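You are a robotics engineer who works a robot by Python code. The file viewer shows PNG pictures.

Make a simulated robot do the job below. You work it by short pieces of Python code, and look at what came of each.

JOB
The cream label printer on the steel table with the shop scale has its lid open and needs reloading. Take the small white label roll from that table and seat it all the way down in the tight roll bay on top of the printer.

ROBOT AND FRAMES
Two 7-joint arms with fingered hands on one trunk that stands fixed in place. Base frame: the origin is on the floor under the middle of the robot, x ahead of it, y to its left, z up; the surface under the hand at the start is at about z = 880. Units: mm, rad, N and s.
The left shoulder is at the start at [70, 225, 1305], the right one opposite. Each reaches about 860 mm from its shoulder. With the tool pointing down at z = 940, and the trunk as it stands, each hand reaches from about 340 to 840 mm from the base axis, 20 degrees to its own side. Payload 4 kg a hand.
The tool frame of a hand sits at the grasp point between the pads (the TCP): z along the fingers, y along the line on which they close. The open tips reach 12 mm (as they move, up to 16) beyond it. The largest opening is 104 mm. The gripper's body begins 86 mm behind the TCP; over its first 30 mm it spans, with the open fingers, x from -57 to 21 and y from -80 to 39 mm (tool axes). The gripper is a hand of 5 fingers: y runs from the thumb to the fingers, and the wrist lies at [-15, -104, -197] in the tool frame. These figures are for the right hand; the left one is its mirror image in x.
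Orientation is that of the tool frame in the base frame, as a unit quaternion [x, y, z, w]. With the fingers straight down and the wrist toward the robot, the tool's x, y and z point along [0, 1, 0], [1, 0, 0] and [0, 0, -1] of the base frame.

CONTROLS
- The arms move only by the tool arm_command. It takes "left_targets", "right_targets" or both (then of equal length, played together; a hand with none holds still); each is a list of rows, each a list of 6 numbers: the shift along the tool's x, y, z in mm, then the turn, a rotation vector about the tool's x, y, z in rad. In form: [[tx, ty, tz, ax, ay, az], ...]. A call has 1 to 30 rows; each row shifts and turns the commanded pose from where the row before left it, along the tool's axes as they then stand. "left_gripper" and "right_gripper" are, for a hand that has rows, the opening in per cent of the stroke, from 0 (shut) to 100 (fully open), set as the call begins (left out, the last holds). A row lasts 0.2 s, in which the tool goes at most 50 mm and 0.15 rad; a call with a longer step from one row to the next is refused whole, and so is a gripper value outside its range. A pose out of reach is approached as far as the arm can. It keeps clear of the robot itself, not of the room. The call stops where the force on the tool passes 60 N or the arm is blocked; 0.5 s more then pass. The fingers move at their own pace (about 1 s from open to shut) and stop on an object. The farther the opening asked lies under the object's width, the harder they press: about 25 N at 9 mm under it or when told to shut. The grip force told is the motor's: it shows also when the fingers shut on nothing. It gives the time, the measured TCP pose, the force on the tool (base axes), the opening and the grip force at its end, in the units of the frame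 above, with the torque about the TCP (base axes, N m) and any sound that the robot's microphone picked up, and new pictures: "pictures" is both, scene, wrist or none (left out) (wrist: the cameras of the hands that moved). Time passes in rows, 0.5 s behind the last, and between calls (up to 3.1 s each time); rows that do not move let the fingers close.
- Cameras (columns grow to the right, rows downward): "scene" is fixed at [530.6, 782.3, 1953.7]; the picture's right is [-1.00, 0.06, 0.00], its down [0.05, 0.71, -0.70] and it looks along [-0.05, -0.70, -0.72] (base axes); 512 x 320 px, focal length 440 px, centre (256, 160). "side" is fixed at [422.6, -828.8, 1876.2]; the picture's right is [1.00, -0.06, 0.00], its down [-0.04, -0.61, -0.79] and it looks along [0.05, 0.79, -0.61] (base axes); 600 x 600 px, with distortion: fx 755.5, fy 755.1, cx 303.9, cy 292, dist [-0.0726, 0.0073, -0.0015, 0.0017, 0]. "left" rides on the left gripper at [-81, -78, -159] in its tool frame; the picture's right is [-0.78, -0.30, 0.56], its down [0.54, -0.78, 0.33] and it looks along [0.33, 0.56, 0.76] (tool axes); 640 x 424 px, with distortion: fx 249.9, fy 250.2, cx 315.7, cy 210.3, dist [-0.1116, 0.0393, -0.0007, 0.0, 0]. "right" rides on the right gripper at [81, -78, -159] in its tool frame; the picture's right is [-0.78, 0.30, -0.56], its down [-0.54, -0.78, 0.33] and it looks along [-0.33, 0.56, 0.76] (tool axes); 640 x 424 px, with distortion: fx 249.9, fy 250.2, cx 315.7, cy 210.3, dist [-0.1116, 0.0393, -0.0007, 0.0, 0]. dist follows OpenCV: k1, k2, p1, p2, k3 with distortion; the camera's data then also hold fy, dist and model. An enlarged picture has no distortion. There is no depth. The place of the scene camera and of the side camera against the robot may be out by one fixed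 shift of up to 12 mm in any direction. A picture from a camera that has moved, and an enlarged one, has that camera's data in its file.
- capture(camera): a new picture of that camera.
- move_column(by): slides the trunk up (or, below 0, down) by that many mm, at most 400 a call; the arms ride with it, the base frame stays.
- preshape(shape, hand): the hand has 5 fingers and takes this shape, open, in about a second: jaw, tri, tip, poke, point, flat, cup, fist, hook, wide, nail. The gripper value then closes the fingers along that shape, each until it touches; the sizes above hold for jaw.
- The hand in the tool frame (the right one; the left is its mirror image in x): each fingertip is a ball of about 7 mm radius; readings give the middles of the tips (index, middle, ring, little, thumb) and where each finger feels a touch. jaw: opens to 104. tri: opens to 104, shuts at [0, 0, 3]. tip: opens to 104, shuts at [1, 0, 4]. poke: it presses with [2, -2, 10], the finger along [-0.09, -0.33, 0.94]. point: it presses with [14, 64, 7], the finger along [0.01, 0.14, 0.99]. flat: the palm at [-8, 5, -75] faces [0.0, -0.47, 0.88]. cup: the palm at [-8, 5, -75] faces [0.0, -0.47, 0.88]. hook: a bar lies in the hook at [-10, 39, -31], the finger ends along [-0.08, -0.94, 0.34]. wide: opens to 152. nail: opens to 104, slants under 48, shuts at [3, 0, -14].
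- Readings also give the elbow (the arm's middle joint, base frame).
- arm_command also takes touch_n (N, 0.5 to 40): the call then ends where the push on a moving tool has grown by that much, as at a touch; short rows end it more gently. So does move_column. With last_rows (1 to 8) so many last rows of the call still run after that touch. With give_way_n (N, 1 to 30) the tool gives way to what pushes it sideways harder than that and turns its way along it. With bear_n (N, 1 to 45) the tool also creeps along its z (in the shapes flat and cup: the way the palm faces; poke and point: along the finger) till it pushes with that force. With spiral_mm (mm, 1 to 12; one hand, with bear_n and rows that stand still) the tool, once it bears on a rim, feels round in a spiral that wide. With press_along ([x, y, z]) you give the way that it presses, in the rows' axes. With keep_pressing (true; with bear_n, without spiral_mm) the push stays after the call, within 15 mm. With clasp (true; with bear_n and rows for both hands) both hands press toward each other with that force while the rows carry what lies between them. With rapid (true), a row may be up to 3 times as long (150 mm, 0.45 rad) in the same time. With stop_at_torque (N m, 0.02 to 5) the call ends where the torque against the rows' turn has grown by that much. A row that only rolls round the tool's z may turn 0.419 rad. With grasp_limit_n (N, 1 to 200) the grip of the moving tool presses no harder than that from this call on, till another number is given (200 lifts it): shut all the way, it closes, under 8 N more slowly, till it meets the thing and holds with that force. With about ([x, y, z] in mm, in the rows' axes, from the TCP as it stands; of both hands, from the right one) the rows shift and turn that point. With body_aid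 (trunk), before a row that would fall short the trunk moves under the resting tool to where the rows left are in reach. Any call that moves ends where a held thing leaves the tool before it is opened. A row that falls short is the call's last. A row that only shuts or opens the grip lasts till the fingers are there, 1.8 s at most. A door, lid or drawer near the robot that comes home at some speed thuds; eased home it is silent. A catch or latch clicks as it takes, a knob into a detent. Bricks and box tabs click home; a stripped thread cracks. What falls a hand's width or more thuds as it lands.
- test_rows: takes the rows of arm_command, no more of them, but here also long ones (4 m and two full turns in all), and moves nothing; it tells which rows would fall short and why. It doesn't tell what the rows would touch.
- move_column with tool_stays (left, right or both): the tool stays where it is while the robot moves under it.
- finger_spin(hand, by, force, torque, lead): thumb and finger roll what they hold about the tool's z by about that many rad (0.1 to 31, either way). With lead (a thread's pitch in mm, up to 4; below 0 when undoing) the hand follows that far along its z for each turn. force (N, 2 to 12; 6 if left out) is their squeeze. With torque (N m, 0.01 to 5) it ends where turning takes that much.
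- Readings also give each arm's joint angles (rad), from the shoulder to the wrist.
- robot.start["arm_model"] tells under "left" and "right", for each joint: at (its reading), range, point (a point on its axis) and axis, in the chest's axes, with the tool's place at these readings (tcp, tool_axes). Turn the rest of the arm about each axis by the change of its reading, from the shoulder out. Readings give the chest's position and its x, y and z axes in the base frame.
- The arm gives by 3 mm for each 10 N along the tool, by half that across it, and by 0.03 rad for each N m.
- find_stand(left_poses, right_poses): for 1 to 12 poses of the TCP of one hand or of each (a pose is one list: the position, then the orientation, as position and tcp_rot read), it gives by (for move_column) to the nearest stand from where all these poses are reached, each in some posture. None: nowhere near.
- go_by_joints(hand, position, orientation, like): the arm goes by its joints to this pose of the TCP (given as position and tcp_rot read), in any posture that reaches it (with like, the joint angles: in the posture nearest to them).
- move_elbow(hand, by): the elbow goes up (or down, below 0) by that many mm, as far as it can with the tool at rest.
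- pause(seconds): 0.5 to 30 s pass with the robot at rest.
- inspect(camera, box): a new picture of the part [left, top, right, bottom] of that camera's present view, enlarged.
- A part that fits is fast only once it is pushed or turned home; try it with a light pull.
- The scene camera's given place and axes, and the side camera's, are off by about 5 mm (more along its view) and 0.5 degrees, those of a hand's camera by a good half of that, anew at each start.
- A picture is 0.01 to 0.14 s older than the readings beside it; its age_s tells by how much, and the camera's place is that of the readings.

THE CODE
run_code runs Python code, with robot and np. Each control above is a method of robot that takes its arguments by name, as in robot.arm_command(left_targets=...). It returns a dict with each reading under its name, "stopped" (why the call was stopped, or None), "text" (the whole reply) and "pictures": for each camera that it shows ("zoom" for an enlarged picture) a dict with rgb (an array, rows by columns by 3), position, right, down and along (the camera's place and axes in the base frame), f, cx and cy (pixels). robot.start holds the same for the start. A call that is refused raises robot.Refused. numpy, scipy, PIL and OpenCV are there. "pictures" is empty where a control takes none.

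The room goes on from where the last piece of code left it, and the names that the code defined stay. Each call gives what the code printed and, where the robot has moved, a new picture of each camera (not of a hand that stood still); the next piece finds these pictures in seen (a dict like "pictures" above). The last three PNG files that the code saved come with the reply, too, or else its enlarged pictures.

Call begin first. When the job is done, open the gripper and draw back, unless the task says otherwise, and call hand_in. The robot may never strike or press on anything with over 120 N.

Request:
begin()

```text
The code runs in /workdir/runs/start0.
t: 0.0
left_position: [467.4, 220.4, 1266.7]
left_tcp_rot: [0.706, 0.708, 0.001, 0.0]
left_ft_force: [0.5, 0.5, 0.2]
left_ft_torque: [-0.01, 0.0, 0.0]
left_opening: 103.8
left_grip_force: 0.0
left_shape: jaw
left_fingertips: [[-5.8, 58.1, 3.4], [11.2, 59.2, 3.2], [27.9, 59.9, -0.4], [42.8, 56.3, -18.8], [-0.1, -58.6, 2.9]]
left_joint angles: [1.616, 1.004, -1.04, 2.178, 1.319, -1.751, 1.068]
left_elbow: [261.7, 493.4, 1326.7]
right_position: [540.5, -190.8, 1279.3]
right_tcp_rot: [0.708, 0.707, 0.0, 0.0]
right_ft_force: [0.2, -0.7, -0.2]
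right_ft_torque: [-0.02, -0.01, -0.02]
right_opening: 103.6
right_grip_force: 0.0
right_shape: jaw
right_fingertips: [[6.2, 58.2, 3.3], [-10.4, 59.9, 4.0], [-28.4, 58.3, 0.0], [-42.8, 57.2, -19.4], [-0.1, -59.1, 2.3]]
right_joint angles: [2.018, 0.867, -1.581, 1.906, -1.747, 1.461, -2.093]
right_elbow: [275.2, -466.9, 1404.2]
trunk travel left (down, up): [-800.0, 140.0]
chest position: [-0.2, -1.1, 1305.4]
chest axes: [[1.0, 0.0004, -0.0002], [-0.0004, 1.0, 0.0], [0.0002, 0.0, 1.0]]
at 0 s; pictures: scene, right, left, side
```

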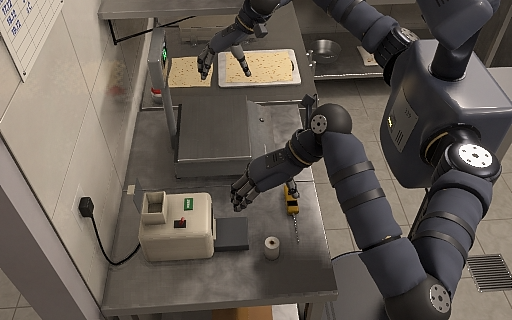

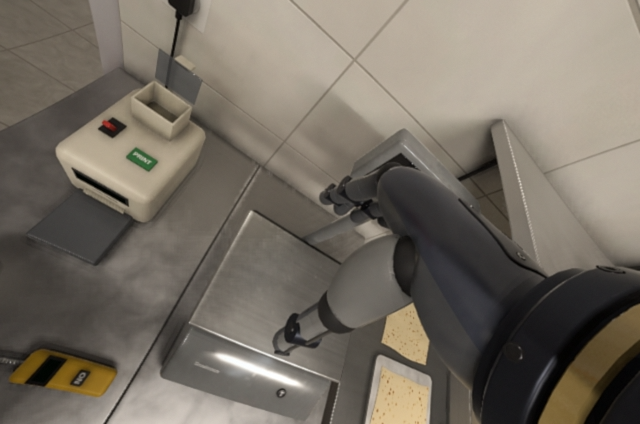

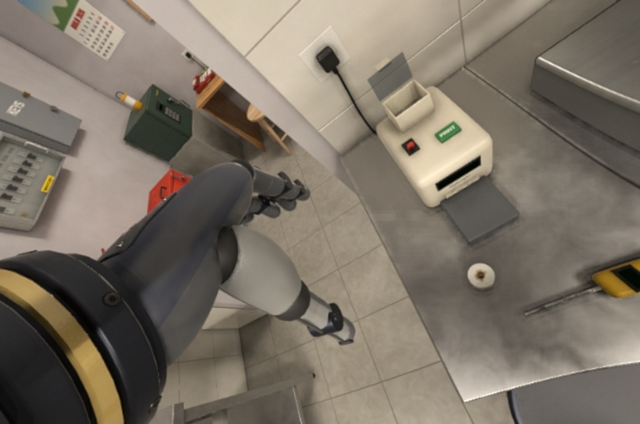

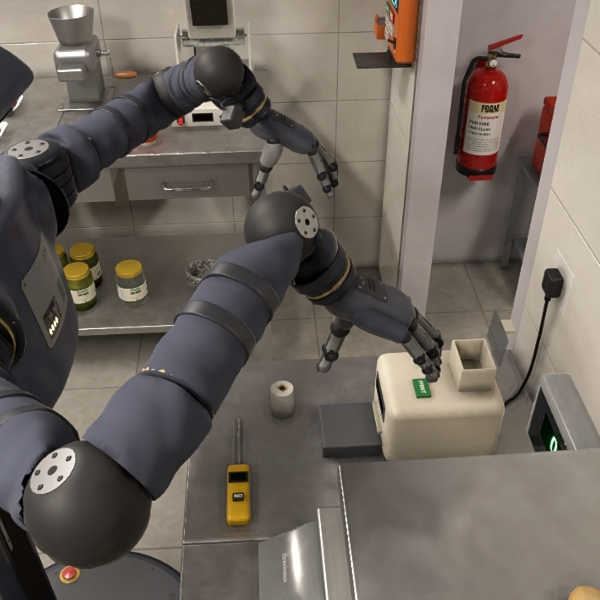

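```python
import pprint
print(robot.start.keys())
for k,v in robot.start['pictures'].items():
    print(k,{a:b for a,b in v.items() if a!='rgb'})
z1=robot.inspect(camera='scene',box=[120,170,300,280])
z2=robot.inspect(camera='side',box=[410,300,530,420])
z3=robot.inspect(camera='left',box=[350,40,470,160])
for z in (z1,z2,z3):
    print({a:b for a,b in z['pictures']['zoom'].items() if a!='rgb'}, z['pictures']['zoom']['rgb'].shape)
pprint.pprint(robot.start['arm_model'])
```

```text
dict_keys(['stopped', 'text', 't', 'left_position', 'left_tcp_rot', 'left_ft_force', 'left_ft_torque', 'left_opening', 'left_grip_force', 'left_shape', 'left_fingertips', 'left_joint angles', 'left_elbow', 'right_position', 'right_tcp_rot', 'right_ft_force', 'right_ft_torque', 'right_opening', 'right_grip_force', 'right_shape', 'right_fingertips', 'right_joint angles', 'right_elbow', 'trunk travel left (down, up)', 'chest position', 'chest axes', 'pictures', 'arm_model'])
scene {'position': array([ 530.6,  782.3, 1953.7]), 'right': array([-0.9979,  0.0648,  0.    ]), 'down': array([ 0.0464,  0.7142, -0.6984]), 'along': array([-0.0453, -0.6969, -0.7157]), 'f': 439.6, 'cx': 256.0, 'cy': 160.0, 'age_s': 0.094}
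right {'position': array([ 461.5, -109.7, 1437.7]), 'right': array([ 0.2969, -0.7765,  0.5558]), 'down': array([-0.7769, -0.5348, -0.3323]), 'along': array([ 0.5553, -0.3332, -0.7621]), 'f': 249.9, 'cx': 315.7, 'cy': 210.3, 'fy': 250.2, 'dist': array([-0.1116,  0.0393, -0.0007,  0.    ,  0.    ]), 'model': 'radial', 'age_s': 0.034}
left {'position': array([ 388.2,  138.6, 1425. ]), 'right': array([-0.2939, -0.7774, -0.5562]), 'down': array([-0.7775,  0.5329, -0.3339]), 'along': array([ 0.5559,  0.3343, -0.7611]), 'f': 249.9, 'cx': 315.7, 'cy': 210.3, 'fy': 250.2, 'dist': array([-0.1116,  0.0393, -0.0007,  0.    ,  0.    ]), 'model': 'radial', 'age_s': 0.046}
side {'position': array([ 422.6, -828.8, 1876.2]), 'right': array([ 0.998 , -0.0636,  0.    ]), 'down': array([-0.0388, -0.6097, -0.7917]), 'along': array([ 0.0503,  0.7901, -0.611 ]), 'f': 755.5, 'cx': 303.9, 'cy': 292.0, 'fy': 755.1, 'dist': array([-0.0726,  0.0073, -0.0015,  0.0017,  0.    ]), 'model': 'radial', 'age_s': 0.12}
{'position': array([ 530.6,  782.3, 1953.7]), 'right': array([-0.9979,  0.0648,  0.    ]), 'down': array([ 0.0464,  0.7142, -0.6984]), 'along': array([-0.0453, -0.6969, -0.7157]), 'f': 1250.4, 'cx': 386.8, 'cy': -24.9, 'age_s': 0.094} (320, 512, 3)
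{'position': array([ 422.6, -828.8, 1876.2]), 'right': array([ 0.998 , -0.0636,  0.    ]), 'down': array([-0.0388, -0.6097, -0.7917]), 'along': array([ 0.0503,  0.7901, -0.611 ]), 'f': 3728.8, 'cx': -524.3, 'cy': -39.0, 'age_s': 0.12} (600, 600, 3)
{'position': array([ 388.2,  138.6, 1425. ]), 'right': array([-0.2939, -0.7774, -0.5562]), 'down': array([-0.7775,  0.5329, -0.3339]), 'along': array([ 0.5559,  0.3343, -0.7611]), 'f': 798.1, 'cx': -0.3, 'cy': 583.7, 'age_s': 0.046} (422, 640, 3)
{'left': {'at': [1.61652,
                 1.00374,
                 -1.04022,
                 2.17852,
                 1.31877,
                 -1.75039,
                 1.06884],
          'axis': [[0.0, -1.0, 0.0],
                   [-0.0458, 0.0, 0.9989],
                   [-0.5366, -0.8435, -0.0246],
                   [0.4659, -0.2718, -0.8421],
                   [-0.2711, 0.862, -0.4282],
                   [-0.6995, -0.4821, -0.5275],
                   [-0.6021, 0.0, 0.7985]],
          'point': [[69.8, 155.0, 0.1],
                    [69.8, 225.0, 0.1],
                    [122.9, 308.5, 2.5],
                    [260.9, 494.1, 19.0],
                    [304.6, 417.1, 68.0],
                    [361.8, 235.4, 158.3],
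                    [394.9, 235.4, 114.4]],
          'range': [[-1.15192, 2.96706],
                    [-0.40143, 2.56563],
                    [-2.56563, 2.56563],
                    [0.03491, 2.51327],
                    [-2.86234, 2.86234],
                    [-2.00713, 2.00713],
                    [-3.00197, 3.00197]],
          'slides': [False, False, False, False, False, False, False],
          'tcp': [466.3, 220.4, -38.9],
          'tool_axes': [[-0.0008, 1.0, -0.0006],
                        [1.0, 0.0008, 0.0003],
                        [0.0003, -0.0006, -1.0]]},
 'right': {'at': [2.01743,
                  0.86743,
                  -1.58109,
                  1.90573,
                  -1.74638,
                  1.46032,
                  -2.09317],
           'axis': [[0.0, -1.0, 0.0],
                    [0.432, 0.0, -0.9019],
                    [0.5833, -0.7626, 0.2794],
                    [-0.4249, 0.0066, 0.9052],
                    [0.462, 0.8616, 0.2105],
                    [-0.6923, 0.4986, -0.5217],
                    [0.6019, 0.0003, -0.7985]],
           'point': [[69.8, -155.0, 0.1],
                     [69.8, -225.0, 0.1],
                     [127.5, -300.5, 27.7],
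                     [276.1, -463.8, 98.7],
                     [337.5, -388.4, 127.0],
                     [434.9, -206.8, 171.3],
                     [468.0, -206.8, 127.4]],
           'range': [[-1.15192, 2.96706],
                     [-0.40143, 2.56563],
                     [-2.56563, 2.56563],
                     [0.03491, 2.51327],
                     [-2.86234, 2.86234],
                     [-2.00713, 2.00713],
                     [-3.00197, 3.00197]],
           'slides': [False, False, False, False, False, False, False],
           'tcp': [539.4, -191.8, -25.9],
           'tool_axes': [[-0.0004, 1.0, 0.0],
                         [1.0, 0.0004, 0.0002],
                         [0.0002, 0.0, -1.0]]}}
at 0 s; pictures: 002_zoom.png, 003_zoom.png, 004_zoom.png
```

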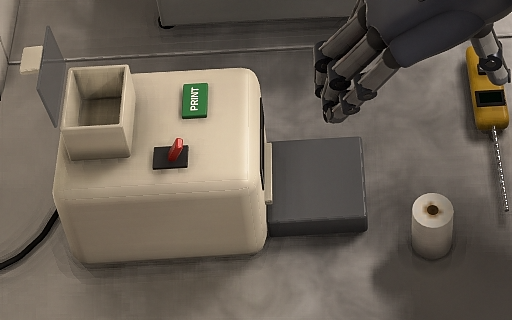

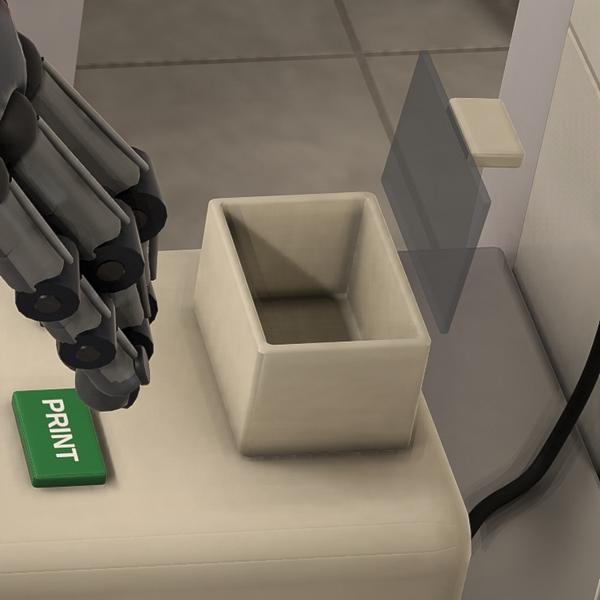

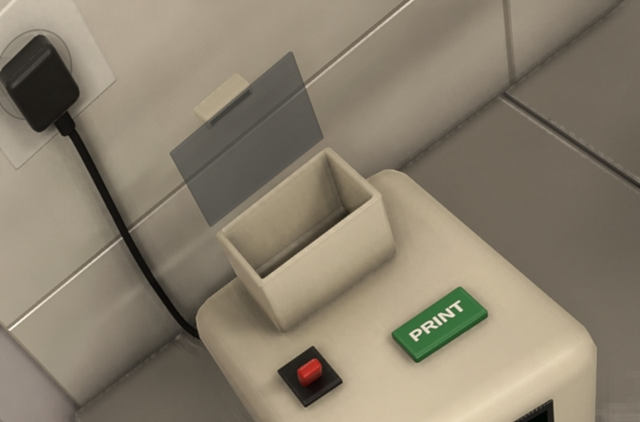

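```python
import cv2
from PIL import Image
from scipy.spatial.transform import Rotation as Rot
np.set_printoptions(precision=2,suppress=True,linewidth=150)
def ray(p,u,v):
    if 'dist' in p and p['dist'] is not None:
        K=np.array([[p['f'],0,p['cx']],[0,p.get('fy',p['f']),p['cy']],[0,0,1]])
        x,y=cv2.undistortPoints(np.array([[[u,v]]],float),K,np.array(p['dist'],float))[0,0]
    else:
        x,y=(u-p['cx'])/p['f'],(v-p['cy'])/p['f']
    d=x*np.array(p['right'])+y*np.array(p['down'])+np.array(p['along'])
    return np.array(p['position'],float),d/np.linalg.norm(d)
def tri(obs):
    A=np.zeros((3,3));b=np.zeros(3);rs=[]
    for p,u,v in obs:
        o,d=ray(p,u,v);M=np.eye(3)-np.outer(d,d);A+=M;b+=M@o;rs.append((o,M))
    X=np.linalg.solve(A,b)
    return X,[round(float(np.linalg.norm(M@(X-o))),1) for o,M in rs]
def onz(p,u,v,z):
    o,d=ray(p,u,v);return o+d*(z-o[2])/d[2]
def proj(p,X):
    X=np.atleast_2d(X)-np.array(p['position'])
    c=np.stack([X@np.array(p['right']),X@np.array(p['down']),X@np.array(p['along'])],1)
    K=np.array([[p['f'],0,p['cx']],[0,p.get('fy',p['f']),p['cy']],[0,0,1]])
    d=np.array(p['dist'],float) if 'dist' in p and p['dist'] is not None else np.zeros(5)
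    return cv2.projectPoints(c,np.zeros(3),np.zeros(3),K,d)[0][:,0]
Z1,Z2,Z3=[z['pictures']['zoom'] for z in (z1,z2,z3)]
Z4=robot.inspect(camera='side',box=[240,360,340,460])['pictures']['zoom']
Z5=robot.inspect(camera='left',box=[430,240,536,310])['pictures']['zoom']
Z6=robot.inspect(camera='right',box=[110,65,216,150])['pictures']['zoom']
```

```text
at 0 s; pictures: 005_zoom.png, 006_zoom.png, 007_zoom.png
```

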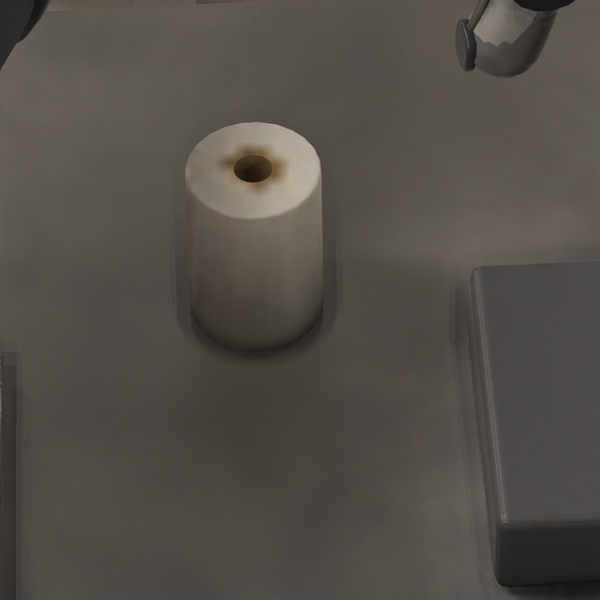

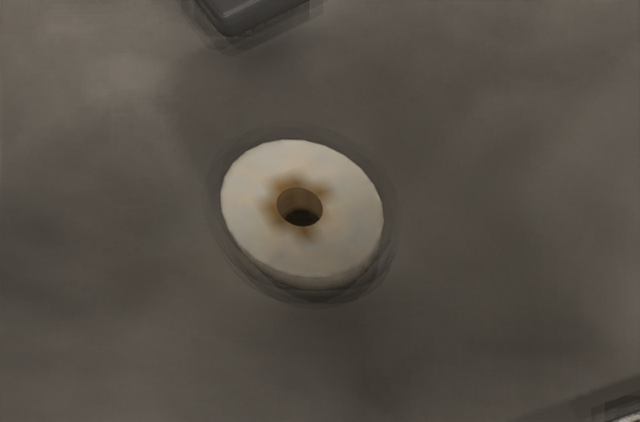

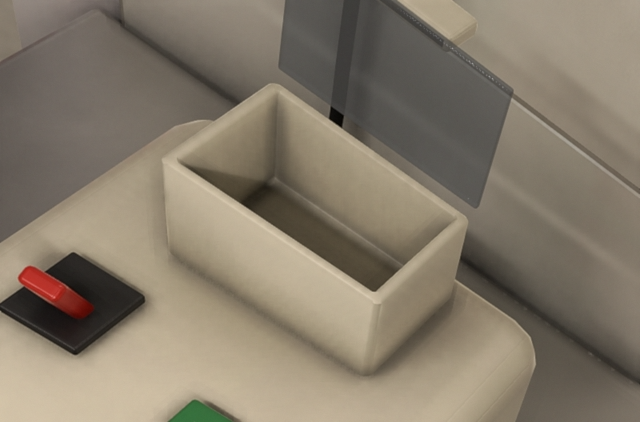

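```python
C={'farR':[(Z1,68,68),(Z2,431,342),(Z3,329,147),(Z6,468,220)],
'nearR':[(Z1,129,65),(Z2,260,351),(Z3,383,196),(Z6,377,301)],
'nearL':[(Z1,124,126),(Z2,210,199),(Z3,263,285),(Z6,162,158)],
'farL':[(Z1,61,128),(Z2,374,192),(Z3,217,233),(Z6,273,83)]}
for k,o in C.items():
    print(k,tri(o),tri(o[2:]),tri(o[:2]))
o=[(Z1,432.5,209),(Z4,253,168.5),(Z5,299.5,206.5)]
print('roll top',tri(o),tri(o[:2]),tri(o[1:]))
X,_=tri(o)
for u,v in [(186,172),(321,172),(253,122),(253,218)]: print(onz(Z4,u,v,X[2]))
for u,v in [(221,190),(383,222),(290,140),(315,277)]: print(onz(Z5,u,v,X[2]))
for z in (870,875,880,885): print(z,onz(Z4,257,351,z),onz(Z1,432,259,z))
print('bay base nearR',tri([(Z2,243,455),(Z3,396,250),(Z6,370,375)]))
print('bay inner floor farL',tri([(Z2,345,296),(Z6,273,180)]))
```

```text
farR (array([ 777.24,   13.37, 1057.41]), [2.1, 2.7, 1.8, 6.2]) (array([ 768.44,   14.22, 1063.93]), [3.0, 3.0]) (array([ 779.01,   11.97, 1058.49]), [0.5, 0.5])
nearR (array([ 721.75,   13.37, 1057.92]), [1.3, 3.2, 1.8, 5.6]) (array([ 714.51,   14.46, 1064.67]), [2.6, 2.6]) (array([ 723.32,   11.53, 1058.2 ]), [1.2, 1.2])
nearL (array([ 720.84,   85.23, 1058.93]), [1.0, 3.9, 1.9, 5.8]) (array([ 713.03,   84.93, 1066.32]), [2.6, 2.6]) (array([ 722.61,   83.44, 1058.87]), [1.8, 1.8])
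farL (array([ 775.95,   85.37, 1058.87]), [2.3, 4.0, 2.1, 7.0]) (array([ 767.03,   85.66, 1065.47]), [3.5, 3.5]) (array([ 777.91,   82.68, 1059.58]), [1.3, 1.3])
roll top (array([443.3 , 112.32, 939.45]), [1.9, 1.5, 2.5]) (array([443.6 , 110.3 , 939.81]), [0.6, 0.6]) (array([443.66, 114.6 , 935.34]), [0.6, 0.6])
[424.54 110.41 939.45]
[463.95 107.9  939.45]
[444.94 129.93 939.45]
[443.34  90.51 939.45]
[455.27 130.   939.45]
[430.4   99.18 939.45]
[459.98 105.88 939.45]
[424.26 122.64 939.45]
870 [443.83 103.1  870.  ] [442.79 122.36 870.  ]
875 [443.72  98.47 875.  ] [443.2  125.41 875.  ]
880 [443.62  93.84 880.  ] [443.6  128.45 880.  ]
885 [443.51  89.21 885.  ] [444.01 131.5  885.  ]
bay base nearR (array([ 723.23,   13.41, 1010.81]), [2.3, 3.3, 5.3])
bay inner floor farL (array([ 777.78,   91.46, 1001.74]), [3.3, 3.3])
at 0 s; pictures: none, as the robot has not moved
```

```python
S=robot.start['pictures']
print('lid topL',tri([(Z2,423,51),(Z3,170,153)]))
print('lid topR',tri([(Z2,490,198),(Z3,293,51),(Z6,515,89)]))
print('lid botR',tri([(Z2,444,335),(Z3,324,138),(Z6,477,208)]))
print('lid botL',tri([(Z2,382,180),(Z3,210,227),(Z6,279,69)]))
print('table corners',onz(S['scene'],337,292,880),onz(S['scene'],101,309,880),onz(S['left'],465,401,880),onz(S['left'],341,157,880))
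print('tray',onz(Z1,367,218,900),onz(Z1,360,137,900),onz(Z4,473,268,900),onz(Z4,500,522,900))
print('thermo',onz(S['scene'],298,243,885),onz(S['scene'],293,213,895),onz(S['scene'],290,183,895))
print('switch',tri([(Z3,310,368),(Z6,30,272),(Z1,178,143)]))
for sh in ('tri','tip'):
    r=robot.preshape(shape=sh,hand='left')
    print(sh,r['left_fingertips'],r['left_opening'])
    a=robot.inspect(camera='side',box=[210,70,370,230])
```

```text
lid topL (array([ 787.95,   86.07, 1117.7 ]), [0.8, 0.8])
lid topR (array([ 786.39,   13.58, 1116.95]), [2.6, 2.5, 4.5])
lid botR (array([ 781.22,   13.61, 1060.09]), [2.5, 3.0, 5.1])
lid botL (array([ 780.36,   87.99, 1060.59]), [2.7, 3.4, 5.7])
table corners [280.87 236.4  880.  ] [893.92 243.8  880.  ] [280.32 244.6  880.  ] [894.01 241.55 880.  ]
tray [505.25  90.22 900.  ] [507.2   -9.57 900.  ] [508.74 104.41 900.  ] [508.56   6.56 900.  ]
thermo [364.31  81.41 885.  ] [366.88 -18.89 895.  ] [ 361.64 -138.87  895.  ]
switch (array([ 670.52,   91.58, 1038.78]), [2.0, 5.5, 4.2])
tri [[-8.1, 57.8, 2.9], [9.7, 58.7, 4.0], [25.2, -7.5, -49.9], [35.3, -9.7, -55.2], [-0.1, -58.6, 2.9]] 102.0
tip [[-0.9, 54.7, 3.8], [9.0, -2.8, -41.6], [25.8, -7.0, -54.8], [35.8, -7.9, -60.5], [-0.1, -58.6, 2.9]] 100.0
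at 2 s; pictures: scene, left, side, 009_zoom.png, 011_zoom.png
```

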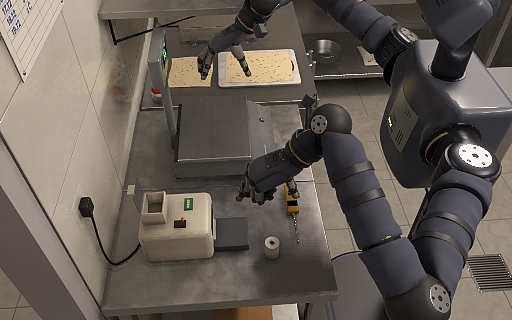

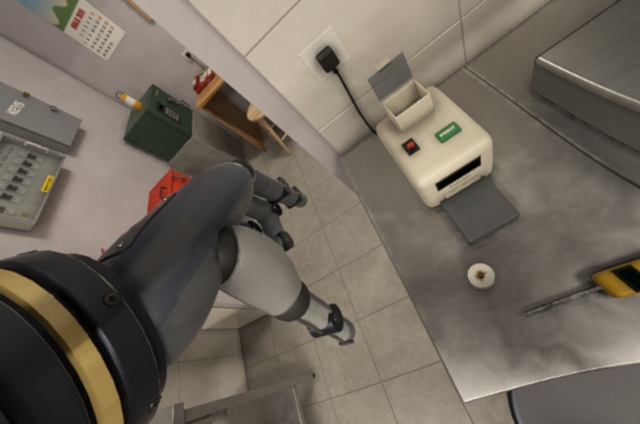

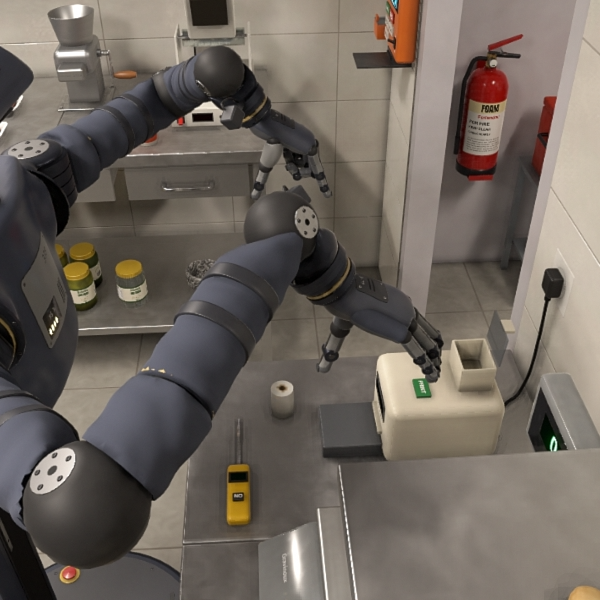

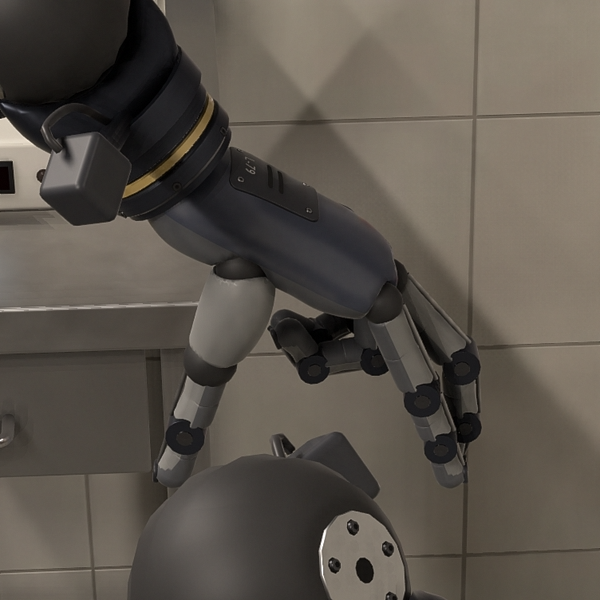

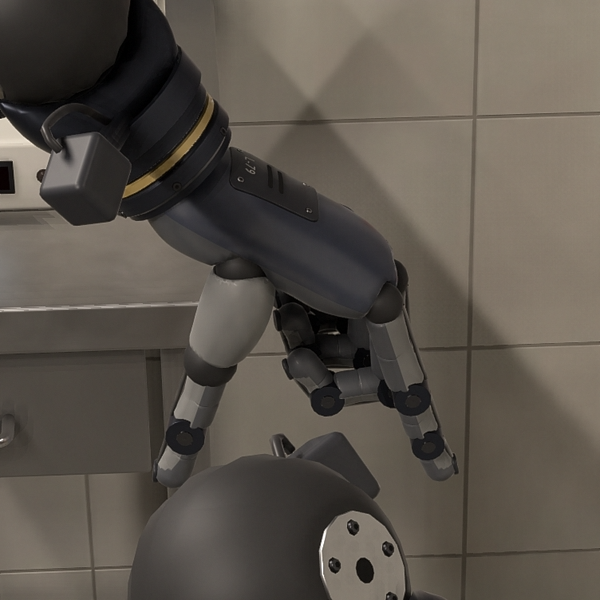

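```python
last=robot.preshape(shape='tri',hand='left')
def pose(r=None,h='left'):
    r=r or last
    return np.array(r[h+'_position'],float),Rot.from_quat(r[h+'_tcp_rot'])
R0=Rot.from_matrix(np.array([[0,1,0],[1,0,0],[0,0,-1]],float).T)
def ori(yaw,tilt):
    # yaw of tool y about base z (deg); tilt about tool y (deg): + lowers the little-finger side of the left hand
    return Rot.from_euler('z',yaw,degrees=True)*R0*Rot.from_euler('y',-tilt,degrees=True)
def mkrows(p0,r0,wps,step=40,astep=0.12):
    rows=[];p,r=p0,r0
    for p1,r1 in wps:
        p1=np.array(p1,float)
        rv=(r.inv()*r1).as_rotvec()
        n=int(max(1,np.ceil(np.linalg.norm(p1-p)/step),np.ceil(np.linalg.norm(rv)/astep)))
        dp=(p1-p)/n
        for i in range(n):
            rows.append([float(x) for x in list(r.inv().apply(dp))+list(rv/n)])
            r=r*Rot.from_rotvec(rv/n)
        p=p1
    return rows
def show(r,h='left'):
    p,R=pose(r,h)
    print('stop',r['stopped'],'pos',p,'F',r[h+'_ft_force'],'T',r[h+'_ft_torque'],'open',r[h+'_opening'],'grip',r[h+'_grip_force'])
    print('  axes',R.as_matrix().T.round(3).tolist(),'q',r[h+'_joint angles'],'elbow',r[h+'_elbow'])
def go(wps,h='left',step=40,astep=0.12,grip=None,**kw):
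    global last
    p,R=pose(last,h)
    rows=mkrows(p,R,wps,step,astep)
    for i in range(0,len(rows),30):
        a={h+'_targets':rows[i:i+30]}
        if grip is not None:a[h+'_gripper']=grip
        last=robot.arm_command(**a,**kw)
        if last['stopped']:break
    show(last,h)
    return last
for t in (50,-40): print(t,ori(0,t).as_matrix().T)
print('final',ori(-90,-40).as_matrix().T)
p,R=pose()
for yp,yl in ((0,0),(0,-20),(-15,-30)):
    wps=[([443,160,1050],ori(yp,50)),([443,112,915],ori(yp,50)),([443,140,1000],ori(yp,50)),([430,160,1000],ori(yl,-40)),([430,160,900],ori(yl,-40)),([430,160,1020],ori(yl,-40)),
     ([430,160,1020],ori(yl-90,-40)),([430,160,910],ori(yl-90,-40)),([430,160,1150],ori(yl-90,-40)),([749,49,1150],ori(-90,-40)),([749,49,1065],ori(-90,-40))]
    t=robot.test_rows(left_targets=mkrows(p,R,wps,1000,3))
    print(yp,yl,t['text'])
```

```text
50 [[ 0.    0.64 -0.77]
 [ 1.    0.    0.  ]
 [ 0.   -0.77 -0.64]]
-40 [[ 0.    0.77  0.64]
 [ 1.    0.    0.  ]
 [ 0.    0.64 -0.77]]
final [[ 0.77  0.    0.64]
 [ 0.   -1.    0.  ]
 [ 0.64  0.   -0.77]]
0 0 every row is in reach
left fingertips at the last pose, as now bent (base frame): [[742.0, -11.0, 1056.0], [757.0, -7.0, 1067.0], [731.0, 55.0, 1123.0], [736.0, 56.0, 1134.0], [749.0, 108.0, 1063.0]]
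0 -20 every row is in reach
left fingertips at the last pose, as now bent (base frame): [[742.0, -11.0, 1056.0], [757.0, -7.0, 1067.0], [731.0, 55.0, 1123.0], [736.0, 56.0, 1134.0], [749.0, 108.0, 1063.0]]
-15 -30 every row is in reach
left fingertips at the last pose, as now bent (base frame): [[742.0, -11.0, 1056.0], [757.0, -7.0, 1067.0], [731.0, 55.0, 1123.0], [736.0, 56.0, 1134.0], [749.0, 108.0, 1063.0]]
at 3 s; pictures: scene, side
```

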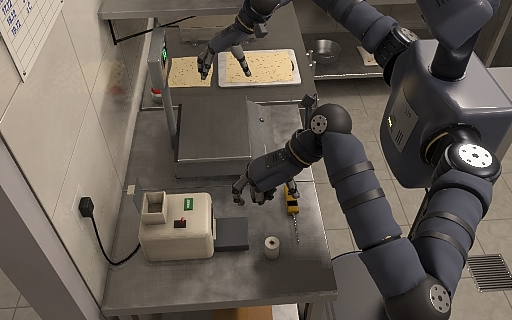

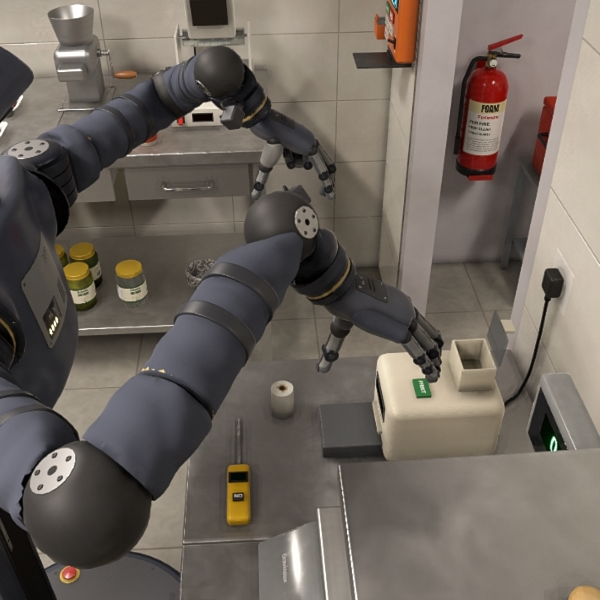

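```python
r=go([([443,190,1120],ori(0,50)),([443,165,1000],ori(0,50))],grip=75,pictures='both')
print(r['left_fingertips'])
P=r['pictures']['left']
print(proj(P,[[443.5,112,938],[443.5,112,880]]))
```

```text
stop None pos [ 441.3  164.4 1000.1] F [-0.1, 0.9, -1.1] T [-0.02, -0.01, 0.0] open 76.7 grip 0.1
  axes [[-0.003, 0.641, -0.767], [1.0, -0.001, -0.004], [-0.003, -0.767, -0.641]] q [0.588, 1.295, -1.157, 2.138, 0.78, -0.236, 1.417] elbow [134.1, 536.9, 1217.2]
[[-9.0, 45.7, 3.6], [8.5, 45.5, 3.5], [25.8, -7.0, -54.8], [36.4, -7.8, -61.7], [0.1, -47.3, 3.2]]
[[348.27 273.8 ]
 [332.08 293.94]]
at 6 s; pictures: scene, left, side
```

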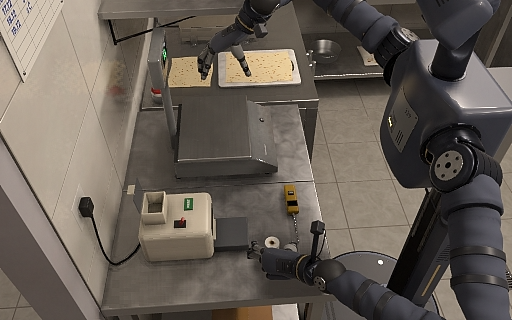

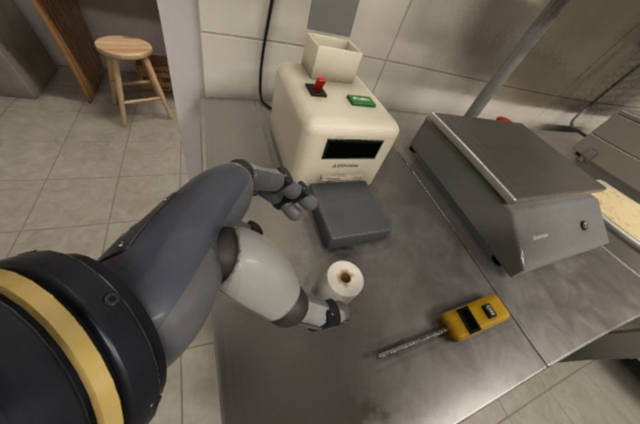

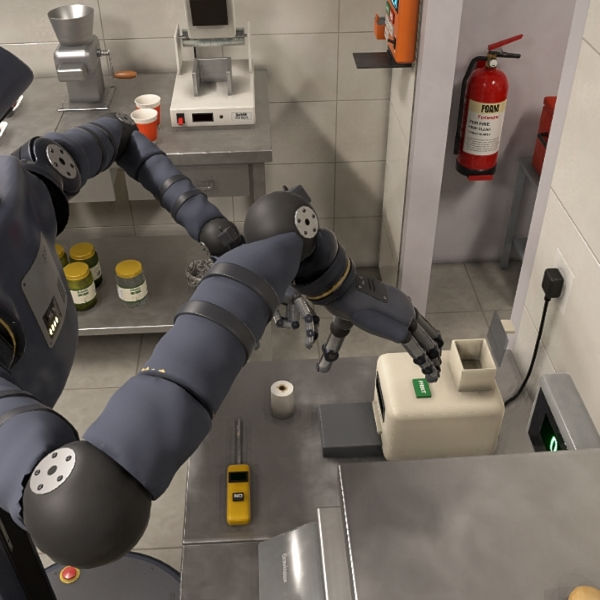

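```python
Z7=robot.inspect(camera='left',box=[280,240,400,340])['pictures']['zoom']
Z8=robot.inspect(camera='left',box=[280,15,400,110])['pictures']['zoom']
p,R=pose()
tips=p+R.apply(np.array(last['left_fingertips']))
print(proj(Z7,tips[4]),proj(Z7,[443.5,112,938]))
```

```text
[[318.2  309.83]] [[349.5  137.32]]
at 6 s; pictures: 020_zoom.png, 021_zoom.png
```

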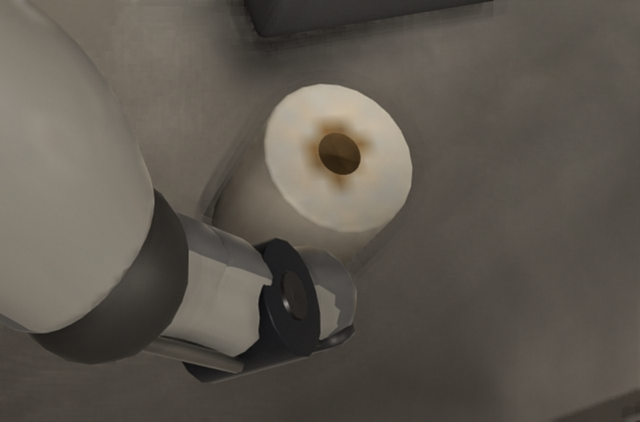

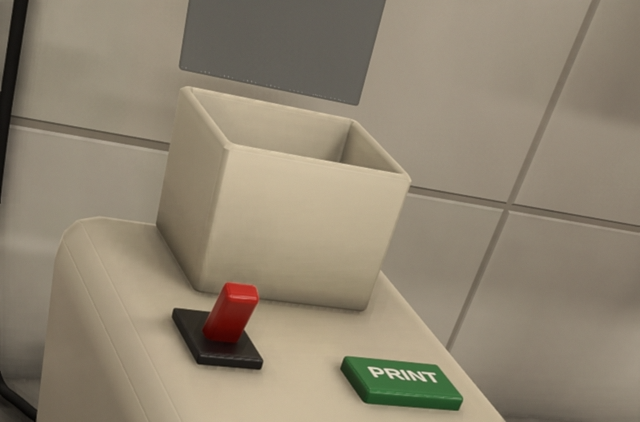

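```python
from scipy.optimize import least_squares
def corr(p,e):
    M=np.array([p['right'],p['down'],p['along']],float).T
    U,_,Vt=np.linalg.svd(M);M=U@Vt
    M2=M@Rot.from_rotvec(e[3:]).as_matrix()
    q=dict(p);q['position']=np.array(p['position'])+M@e[:3];q['right'],q['down'],q['along']=M2.T
    return q
OBS=[]  # (cam, pic, name or known point, u, v, sigma px)
def add(cam,pic,name,u,v,s=2.5): OBS.append((cam,pic,name,u,v,s))
camof={id(Z1):'scene',id(Z2):'side',id(Z3):'left',id(Z4):'side',id(Z5):'left',id(Z6):'right'}
for k,o in C.items():
    for p,u,v in o: add(camof[id(p)],p,k,u,v,1.5 if p is Z1 else 3)
for p,u,v in [(Z1,432.5,209),(Z4,253,168.5),(Z5,299.5,206.5)]: add(camof[id(p)],p,'roll0',u,v,1.5)
add('left',Z7,'roll0',339.5,154,2)
add('left',Z8,'farL',181,87,3);add('left',Z8,'farR',354,119,3);add('left',Z8,'nearR',411,178,3);add('left',Z8,'nearL',228,146,3)
for k,o in {'lidTL':[(Z2,423,51),(Z3,170,153)],'lidTR':[(Z2,490,198),(Z3,293,51),(Z6,515,89)],'lidBR':[(Z2,444,335),(Z3,324,138),(Z6,477,208)],'lidBL':[(Z2,382,180),(Z3,210,227),(Z6,279,69)]}.items():
    for p,u,v in o: add(camof[id(p)],p,k,u,v,3)
add('left',Z8,'lidBL',179,69,3);add('left',Z8,'lidBR',359,105,3)
add('left',Z7,tips[4].copy(),324,290,8)
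p,R=pose(robot.start,'right');add('side',Z4,p+R.apply(robot.start['right_fingertips'][4]),508,44,6)
cams=['scene','side','left','right']
def BA(verbose=True):
    global E,PT
    names=sorted({o[2] for o in OBS if isinstance(o[2],str)})
    X0=[tri([(o[1],o[3],o[4]) for o in OBS if isinstance(o[2],str) and o[2]==n])[0] for n in names]
    sig=np.array([[6,6,8,.007,.007,.007]]*2+[[2.5,2.5,3,.004,.004,.004]]*2)
    def f(x):
        e=x[:24].reshape(4,6)*sig;X=x[24:].reshape(-1,3);res=list(x[:24])
        for c,p,n,u,v,s in OBS:
            Y=X[names.index(n)] if isinstance(n,str) else n
            res+=list((proj(corr(p,e[cams.index(c)]),Y)[0]-[u,v])/s)
        return np.array(res)
    s=least_squares(f,np.r_[np.zeros(24),np.ravel(X0)],loss='soft_l1')
    E=dict(zip(cams,s.x[:24].reshape(4,6)*sig));PT=dict(zip(names,s.x[24:].reshape(-1,3)))
    sd=np.sqrt(np.diag(np.linalg.inv(s.jac.T@s.jac)))[24:].reshape(-1,3)
    if verbose:
        for c in cams:print(c,E[c][:3],np.degrees(E[c][3:]))
        for n,d in zip(names,sd):print(n,PT[n],d)
        r=f(s.x)[24:].reshape(-1,2);print('rms',np.sqrt((r**2).mean()),'max',np.abs(r).max())
BA()
```

```text
scene [ 1.29  0.65 -7.83] [-0.16  0.26  0.37]
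side [-3.76 -6.27  2.6 ] [-0.23 -0.11  0.25]
left [-0.33  1.01 -1.78] [-0.34  0.1   0.35]
right [ 1.07 -0.45  0.84] [0.03 0.11 0.07]
farL [ 772.89   86.3  1057.26] [2.35 1.31 1.63]
farR [ 773.21   14.08 1057.24] [2.37 1.2  1.56]
lidBL [ 775.71   87.18 1061.48] [2.43 1.32 1.66]
lidBR [ 776.12   12.97 1061.59] [2.41 1.24 1.61]
lidTL [ 780.94   86.75 1117.4 ] [2.61 1.88 2.17]
lidTR [ 781.57   13.12 1118.45] [2.45 1.29 1.89]
nearL [ 717.86   86.35 1057.71] [2.07 1.23 1.5 ]
nearR [ 718.18   14.24 1057.41] [2.07 1.14 1.42]
roll0 [437.46 116.56 935.86] [1.27 1.62 1.99]
rms 0.38417877812225487 max 1.1037245119560357
at 6 s; pictures: none, as the robot has not moved
```

```python
r=go([([438,160,945],ori(0,50))],grip=65,step=20,pictures='both',touch_n=5)
Z9=robot.inspect(camera='left',box=[240,180,400,340])['pictures']['zoom']
print(proj(corr(Z9,E['left']),PT['roll0']))
p,R=pose();tips=p+R.apply(np.array(last['left_fingertips']));print(tips,proj(corr(Z9,E['left']),tips))
Z10=robot.inspect(camera='side',box=[240,325,340,425])['pictures']['zoom']
print(proj(corr(Z10,E['side']),tips))
```

```text
stop None pos [438.6 161.  944.6] F [-0.5, -0.4, 0.5] T [0.01, -0.01, 0.06] open 67.0 grip 0.1
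  axes [[0.001, 0.64, -0.769], [1.0, 0.001, 0.003], [0.003, -0.769, -0.64]] q [0.41, 1.192, -1.089, 2.026, 0.62, -0.173, 1.442] elbow [134.8, 525.8, 1182.5]
[[428.5  179.68]]
[[479.1  152.55 949.6 ]
 [479.62 163.58 935.1 ]
 [431.49 219.62 959.81]
 [429.88 232.38 956.51]
 [396.31 158.22 941.83]] [[302.78  69.17]
 [263.57  97.19]
 [116.79 216.37]
 [ 62.68 237.99]
 [367.41 323.13]]
[[386.59 252.6 ]
 [386.14 262.23]
 [217.85  85.3 ]
 [211.5   66.31]
 [109.26 271.77]]
at 8 s; pictures: scene, left, side, 023_zoom.png, 024_zoom.png
```

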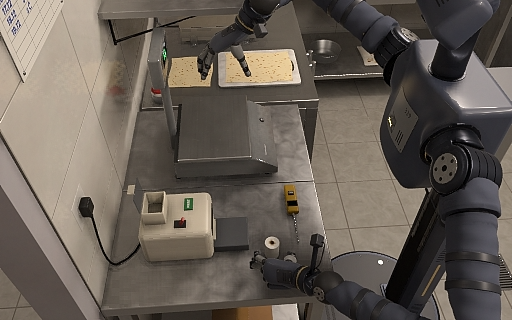

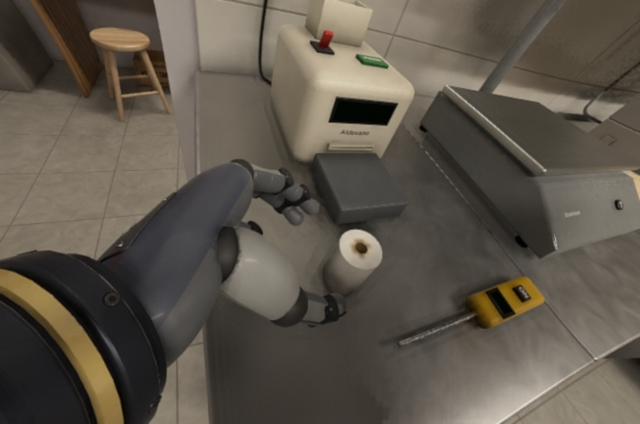

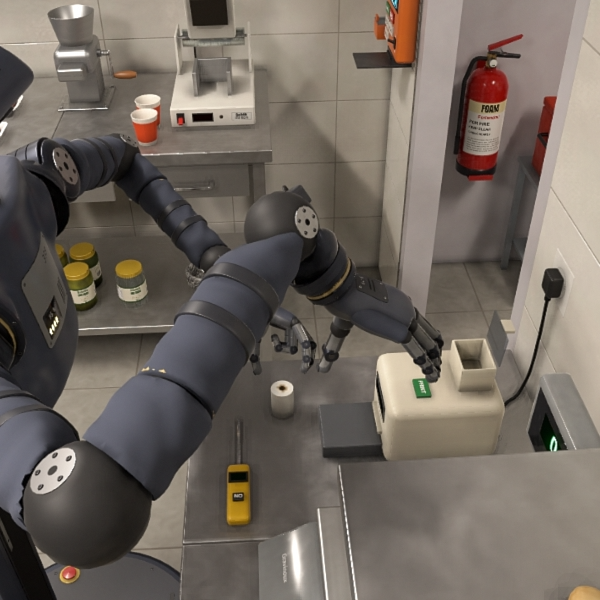

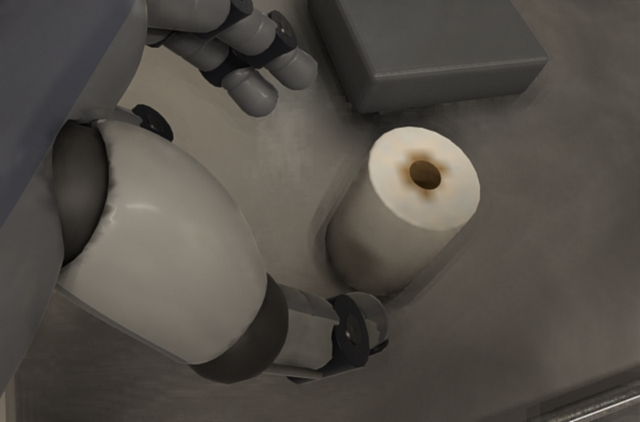

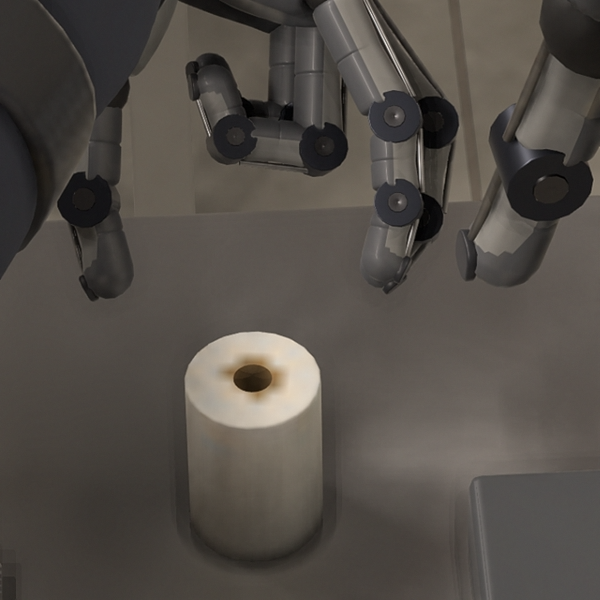

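```python
add('left',Z9,'roll0',425,174.5,2)
add('left',Z9,tips[0].copy(),299,70,4);add('left',Z9,tips[1].copy(),258,97,4);add('left',Z9,tips[4].copy(),363,317,6)
add('side',Z10,tips[0].copy(),385,264,6);add('side',Z10,tips[4].copy(),108,272,5)
BA()
c=PT['roll0']
r=go([([c[0]+0.5,c[1]+2.7,911],ori(0,50))],step=10,pictures='both',touch_n=3)
Z=robot.inspect(camera='left',box=[240,160,400,340])
Z=robot.inspect(camera='side',box=[240,325,340,425])
```

```text
scene [ 1.31  0.55 -5.65] [-0.14  0.26  0.39]
side [-3.93 -5.07  5.19] [-0.16 -0.08  0.32]
left [ 1.01  1.8  -1.51] [-0.19  0.01  0.36]
right [ 1.11 -0.33  0.93] [0.02 0.11 0.07]
farL [ 772.24   85.73 1057.98] [2.04 1.12 1.46]
farR [ 772.49   13.66 1057.97] [2.06 1.04 1.42]
lidBL [ 775.06   86.62 1062.2 ] [2.13 1.13 1.49]
lidBR [ 775.37   12.52 1062.33] [2.11 1.08 1.47]
lidTL [ 780.29   86.08 1117.93] [2.41 1.73 2.06]
lidTR [ 780.83   12.64 1118.98] [2.25 1.18 1.81]
nearL [ 717.32   85.8  1058.36] [1.78 1.02 1.31]
nearR [ 717.58   13.83 1058.07] [1.76 0.97 1.27]
roll0 [437.74 116.32 937.31] [0.83 1.03 1.31]
rms 0.5158727099136259 max 2.2463991642284356
stop None pos [437.9 117.5 911.5] F [0.7, 0.3, 0.2] T [0.0, -0.02, -0.01] open 67.0 grip 0.0
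  axes [[0.003, 0.646, -0.763], [1.0, -0.002, 0.002], [0.0, -0.763, -0.646]] q [0.326, 1.019, -1.037, 1.969, 0.436, -0.258, 1.504] elbow [141.9, 497.0, 1131.0]
at 11 s; pictures: scene, left, side, 027_zoom.png, 028_zoom.png
```

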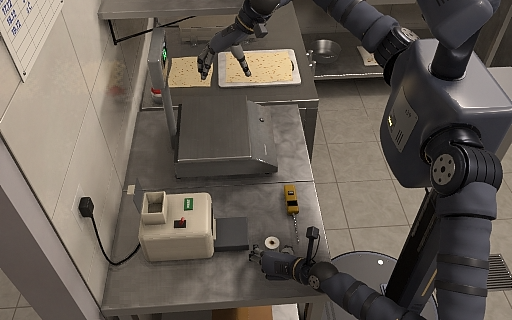

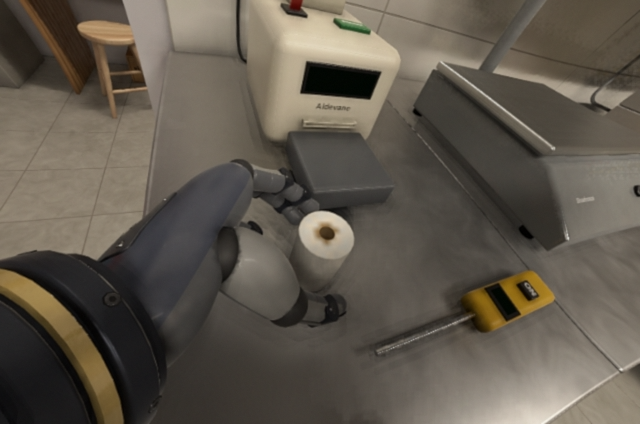

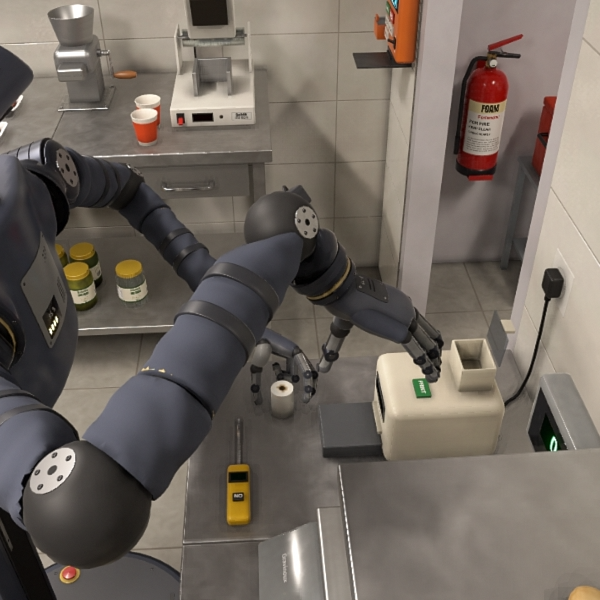

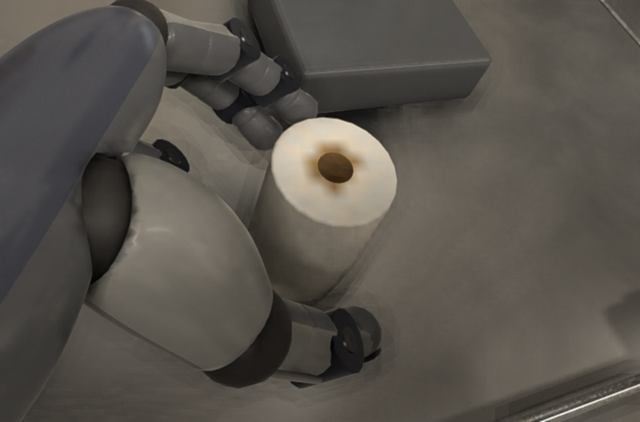

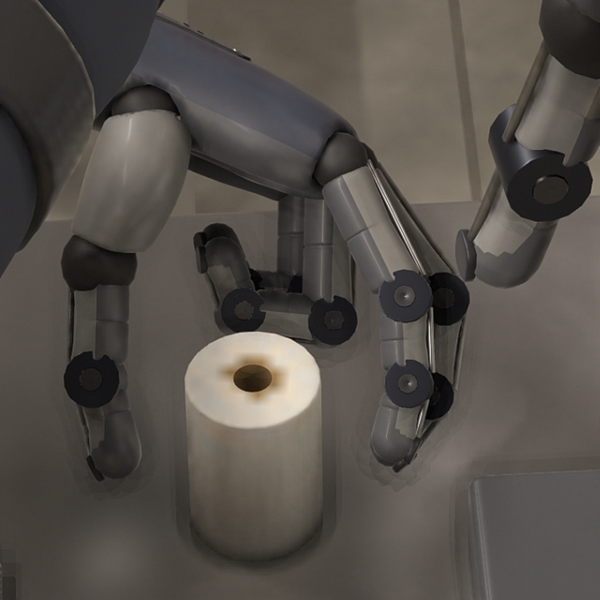

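```python
def hold(n=2,h='left',**kw):
    global last
    last=robot.arm_command(**{h+'_targets':[[0]*6]*n},**kw);show(last,h);print('  tips',last[h+'_fingertips']);return last
r=go([([438.0,119,911],ori(0,50))],step=10,grip=50)
r=hold(3,left_gripper=0,grasp_limit_n=7,pictures='both')
print(r['text'])
Z=robot.inspect(camera='left',box=[240,160,400,340])
Z=robot.inspect(camera='side',box=[240,325,340,425])
```

```text
stop None pos [438.3 119.9 909.6] F [-0.2, -0.4, 1.1] T [-0.01, -0.04, -0.02] open 55.8 grip 0.0
  axes [[-0.003, 0.641, -0.767], [1.0, -0.001, -0.004], [-0.003, -0.767, -0.641]] q [0.342, 1.028, -1.054, 1.962, 0.459, -0.244, 1.503] elbow [140.2, 500.8, 1133.7]
stop None pos [438.3 119.8 909.7] F [0.1, 0.0, -0.2] T [-0.01, 0.02, -0.02] open 35.9 grip 6.7
  axes [[-0.004, 0.641, -0.767], [1.0, 0.003, -0.003], [0.001, -0.767, -0.641]] q [0.34, 1.026, -1.054, 1.962, 0.457, -0.244, 1.503] elbow [140.2, 500.8, 1133.7]
  tips [[-9.5, 24.4, 4.4], [8.7, 23.3, 3.7], [25.4, -7.2, -60.2], [36.2, -6.5, -65.9], [-0.2, -26.2, 2.7]]
t: 13.2
left_position: [438.3, 119.8, 909.7]
left_tcp_rot: [0.639, 0.642, -0.3, 0.299]
left_ft_force: [0.1, 0.0, -0.2]
left_mean force: [-0.05, -0.14, 0.08]
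left_ft_torque: [-0.01, 0.02, -0.02]
left_opening: 35.9
left_grip_force: 6.7
left_shape: tri
left_fingertips: [[-9.5, 24.4, 4.4], [8.7, 23.3, 3.7], [25.4, -7.2, -60.2], [36.2, -6.5, -65.9], [-0.2, -26.2, 2.7]]
left_touch: [[-8.3, 18.9, 2.8], [7.6, 18.3, 4.8], -, -, [0.1, -20.1, 2.9]]
left_joint angles: [0.34, 1.026, -1.054, 1.962, 0.457, -0.244, 1.503]
left_elbow: [140.2, 500.8, 1133.7]
right_position: [540.5, -190.9, 1279.2]
right_tcp_rot: [0.708, 0.707, 0.0, 0.0]
right_ft_force: [-0.1, -0.1, 0.0]
right_mean force: [-0.18, 0.12, -0.08]
right_ft_torque: [-0.03, -0.02, -0.02]
right_opening: 103.6
right_grip_force: 0.1
right_shape: jaw
right_fingertips: [[6.2, 58.2, 3.3], [-10.4, 59.9, 4.0], [-28.4, 58.3, 0.0], [-42.8, 57.2, -19.4], [-0.1, -59.1, 2.3]]
right_joint angles: [2.016, 0.867, -1.581, 1.908, -1.749, 1.459, -2.093]
right_elbow: [276.9, -464.9, 1401.4]
left joints allow a turn about the tool's z of: [6.283, -2.443]
trunk travel left (down, up): [-800.0, 140.0]
chest position: [0.4, -0.8, 1305.5]
chest axes: [[1.0, 0.0, -0.0002], [0.0, 1.0, 0.0], [0.0002, 0.0, 1.0]]
at 13 s; pictures: scene, left, side, 032_zoom.png, 033_zoom.png
```

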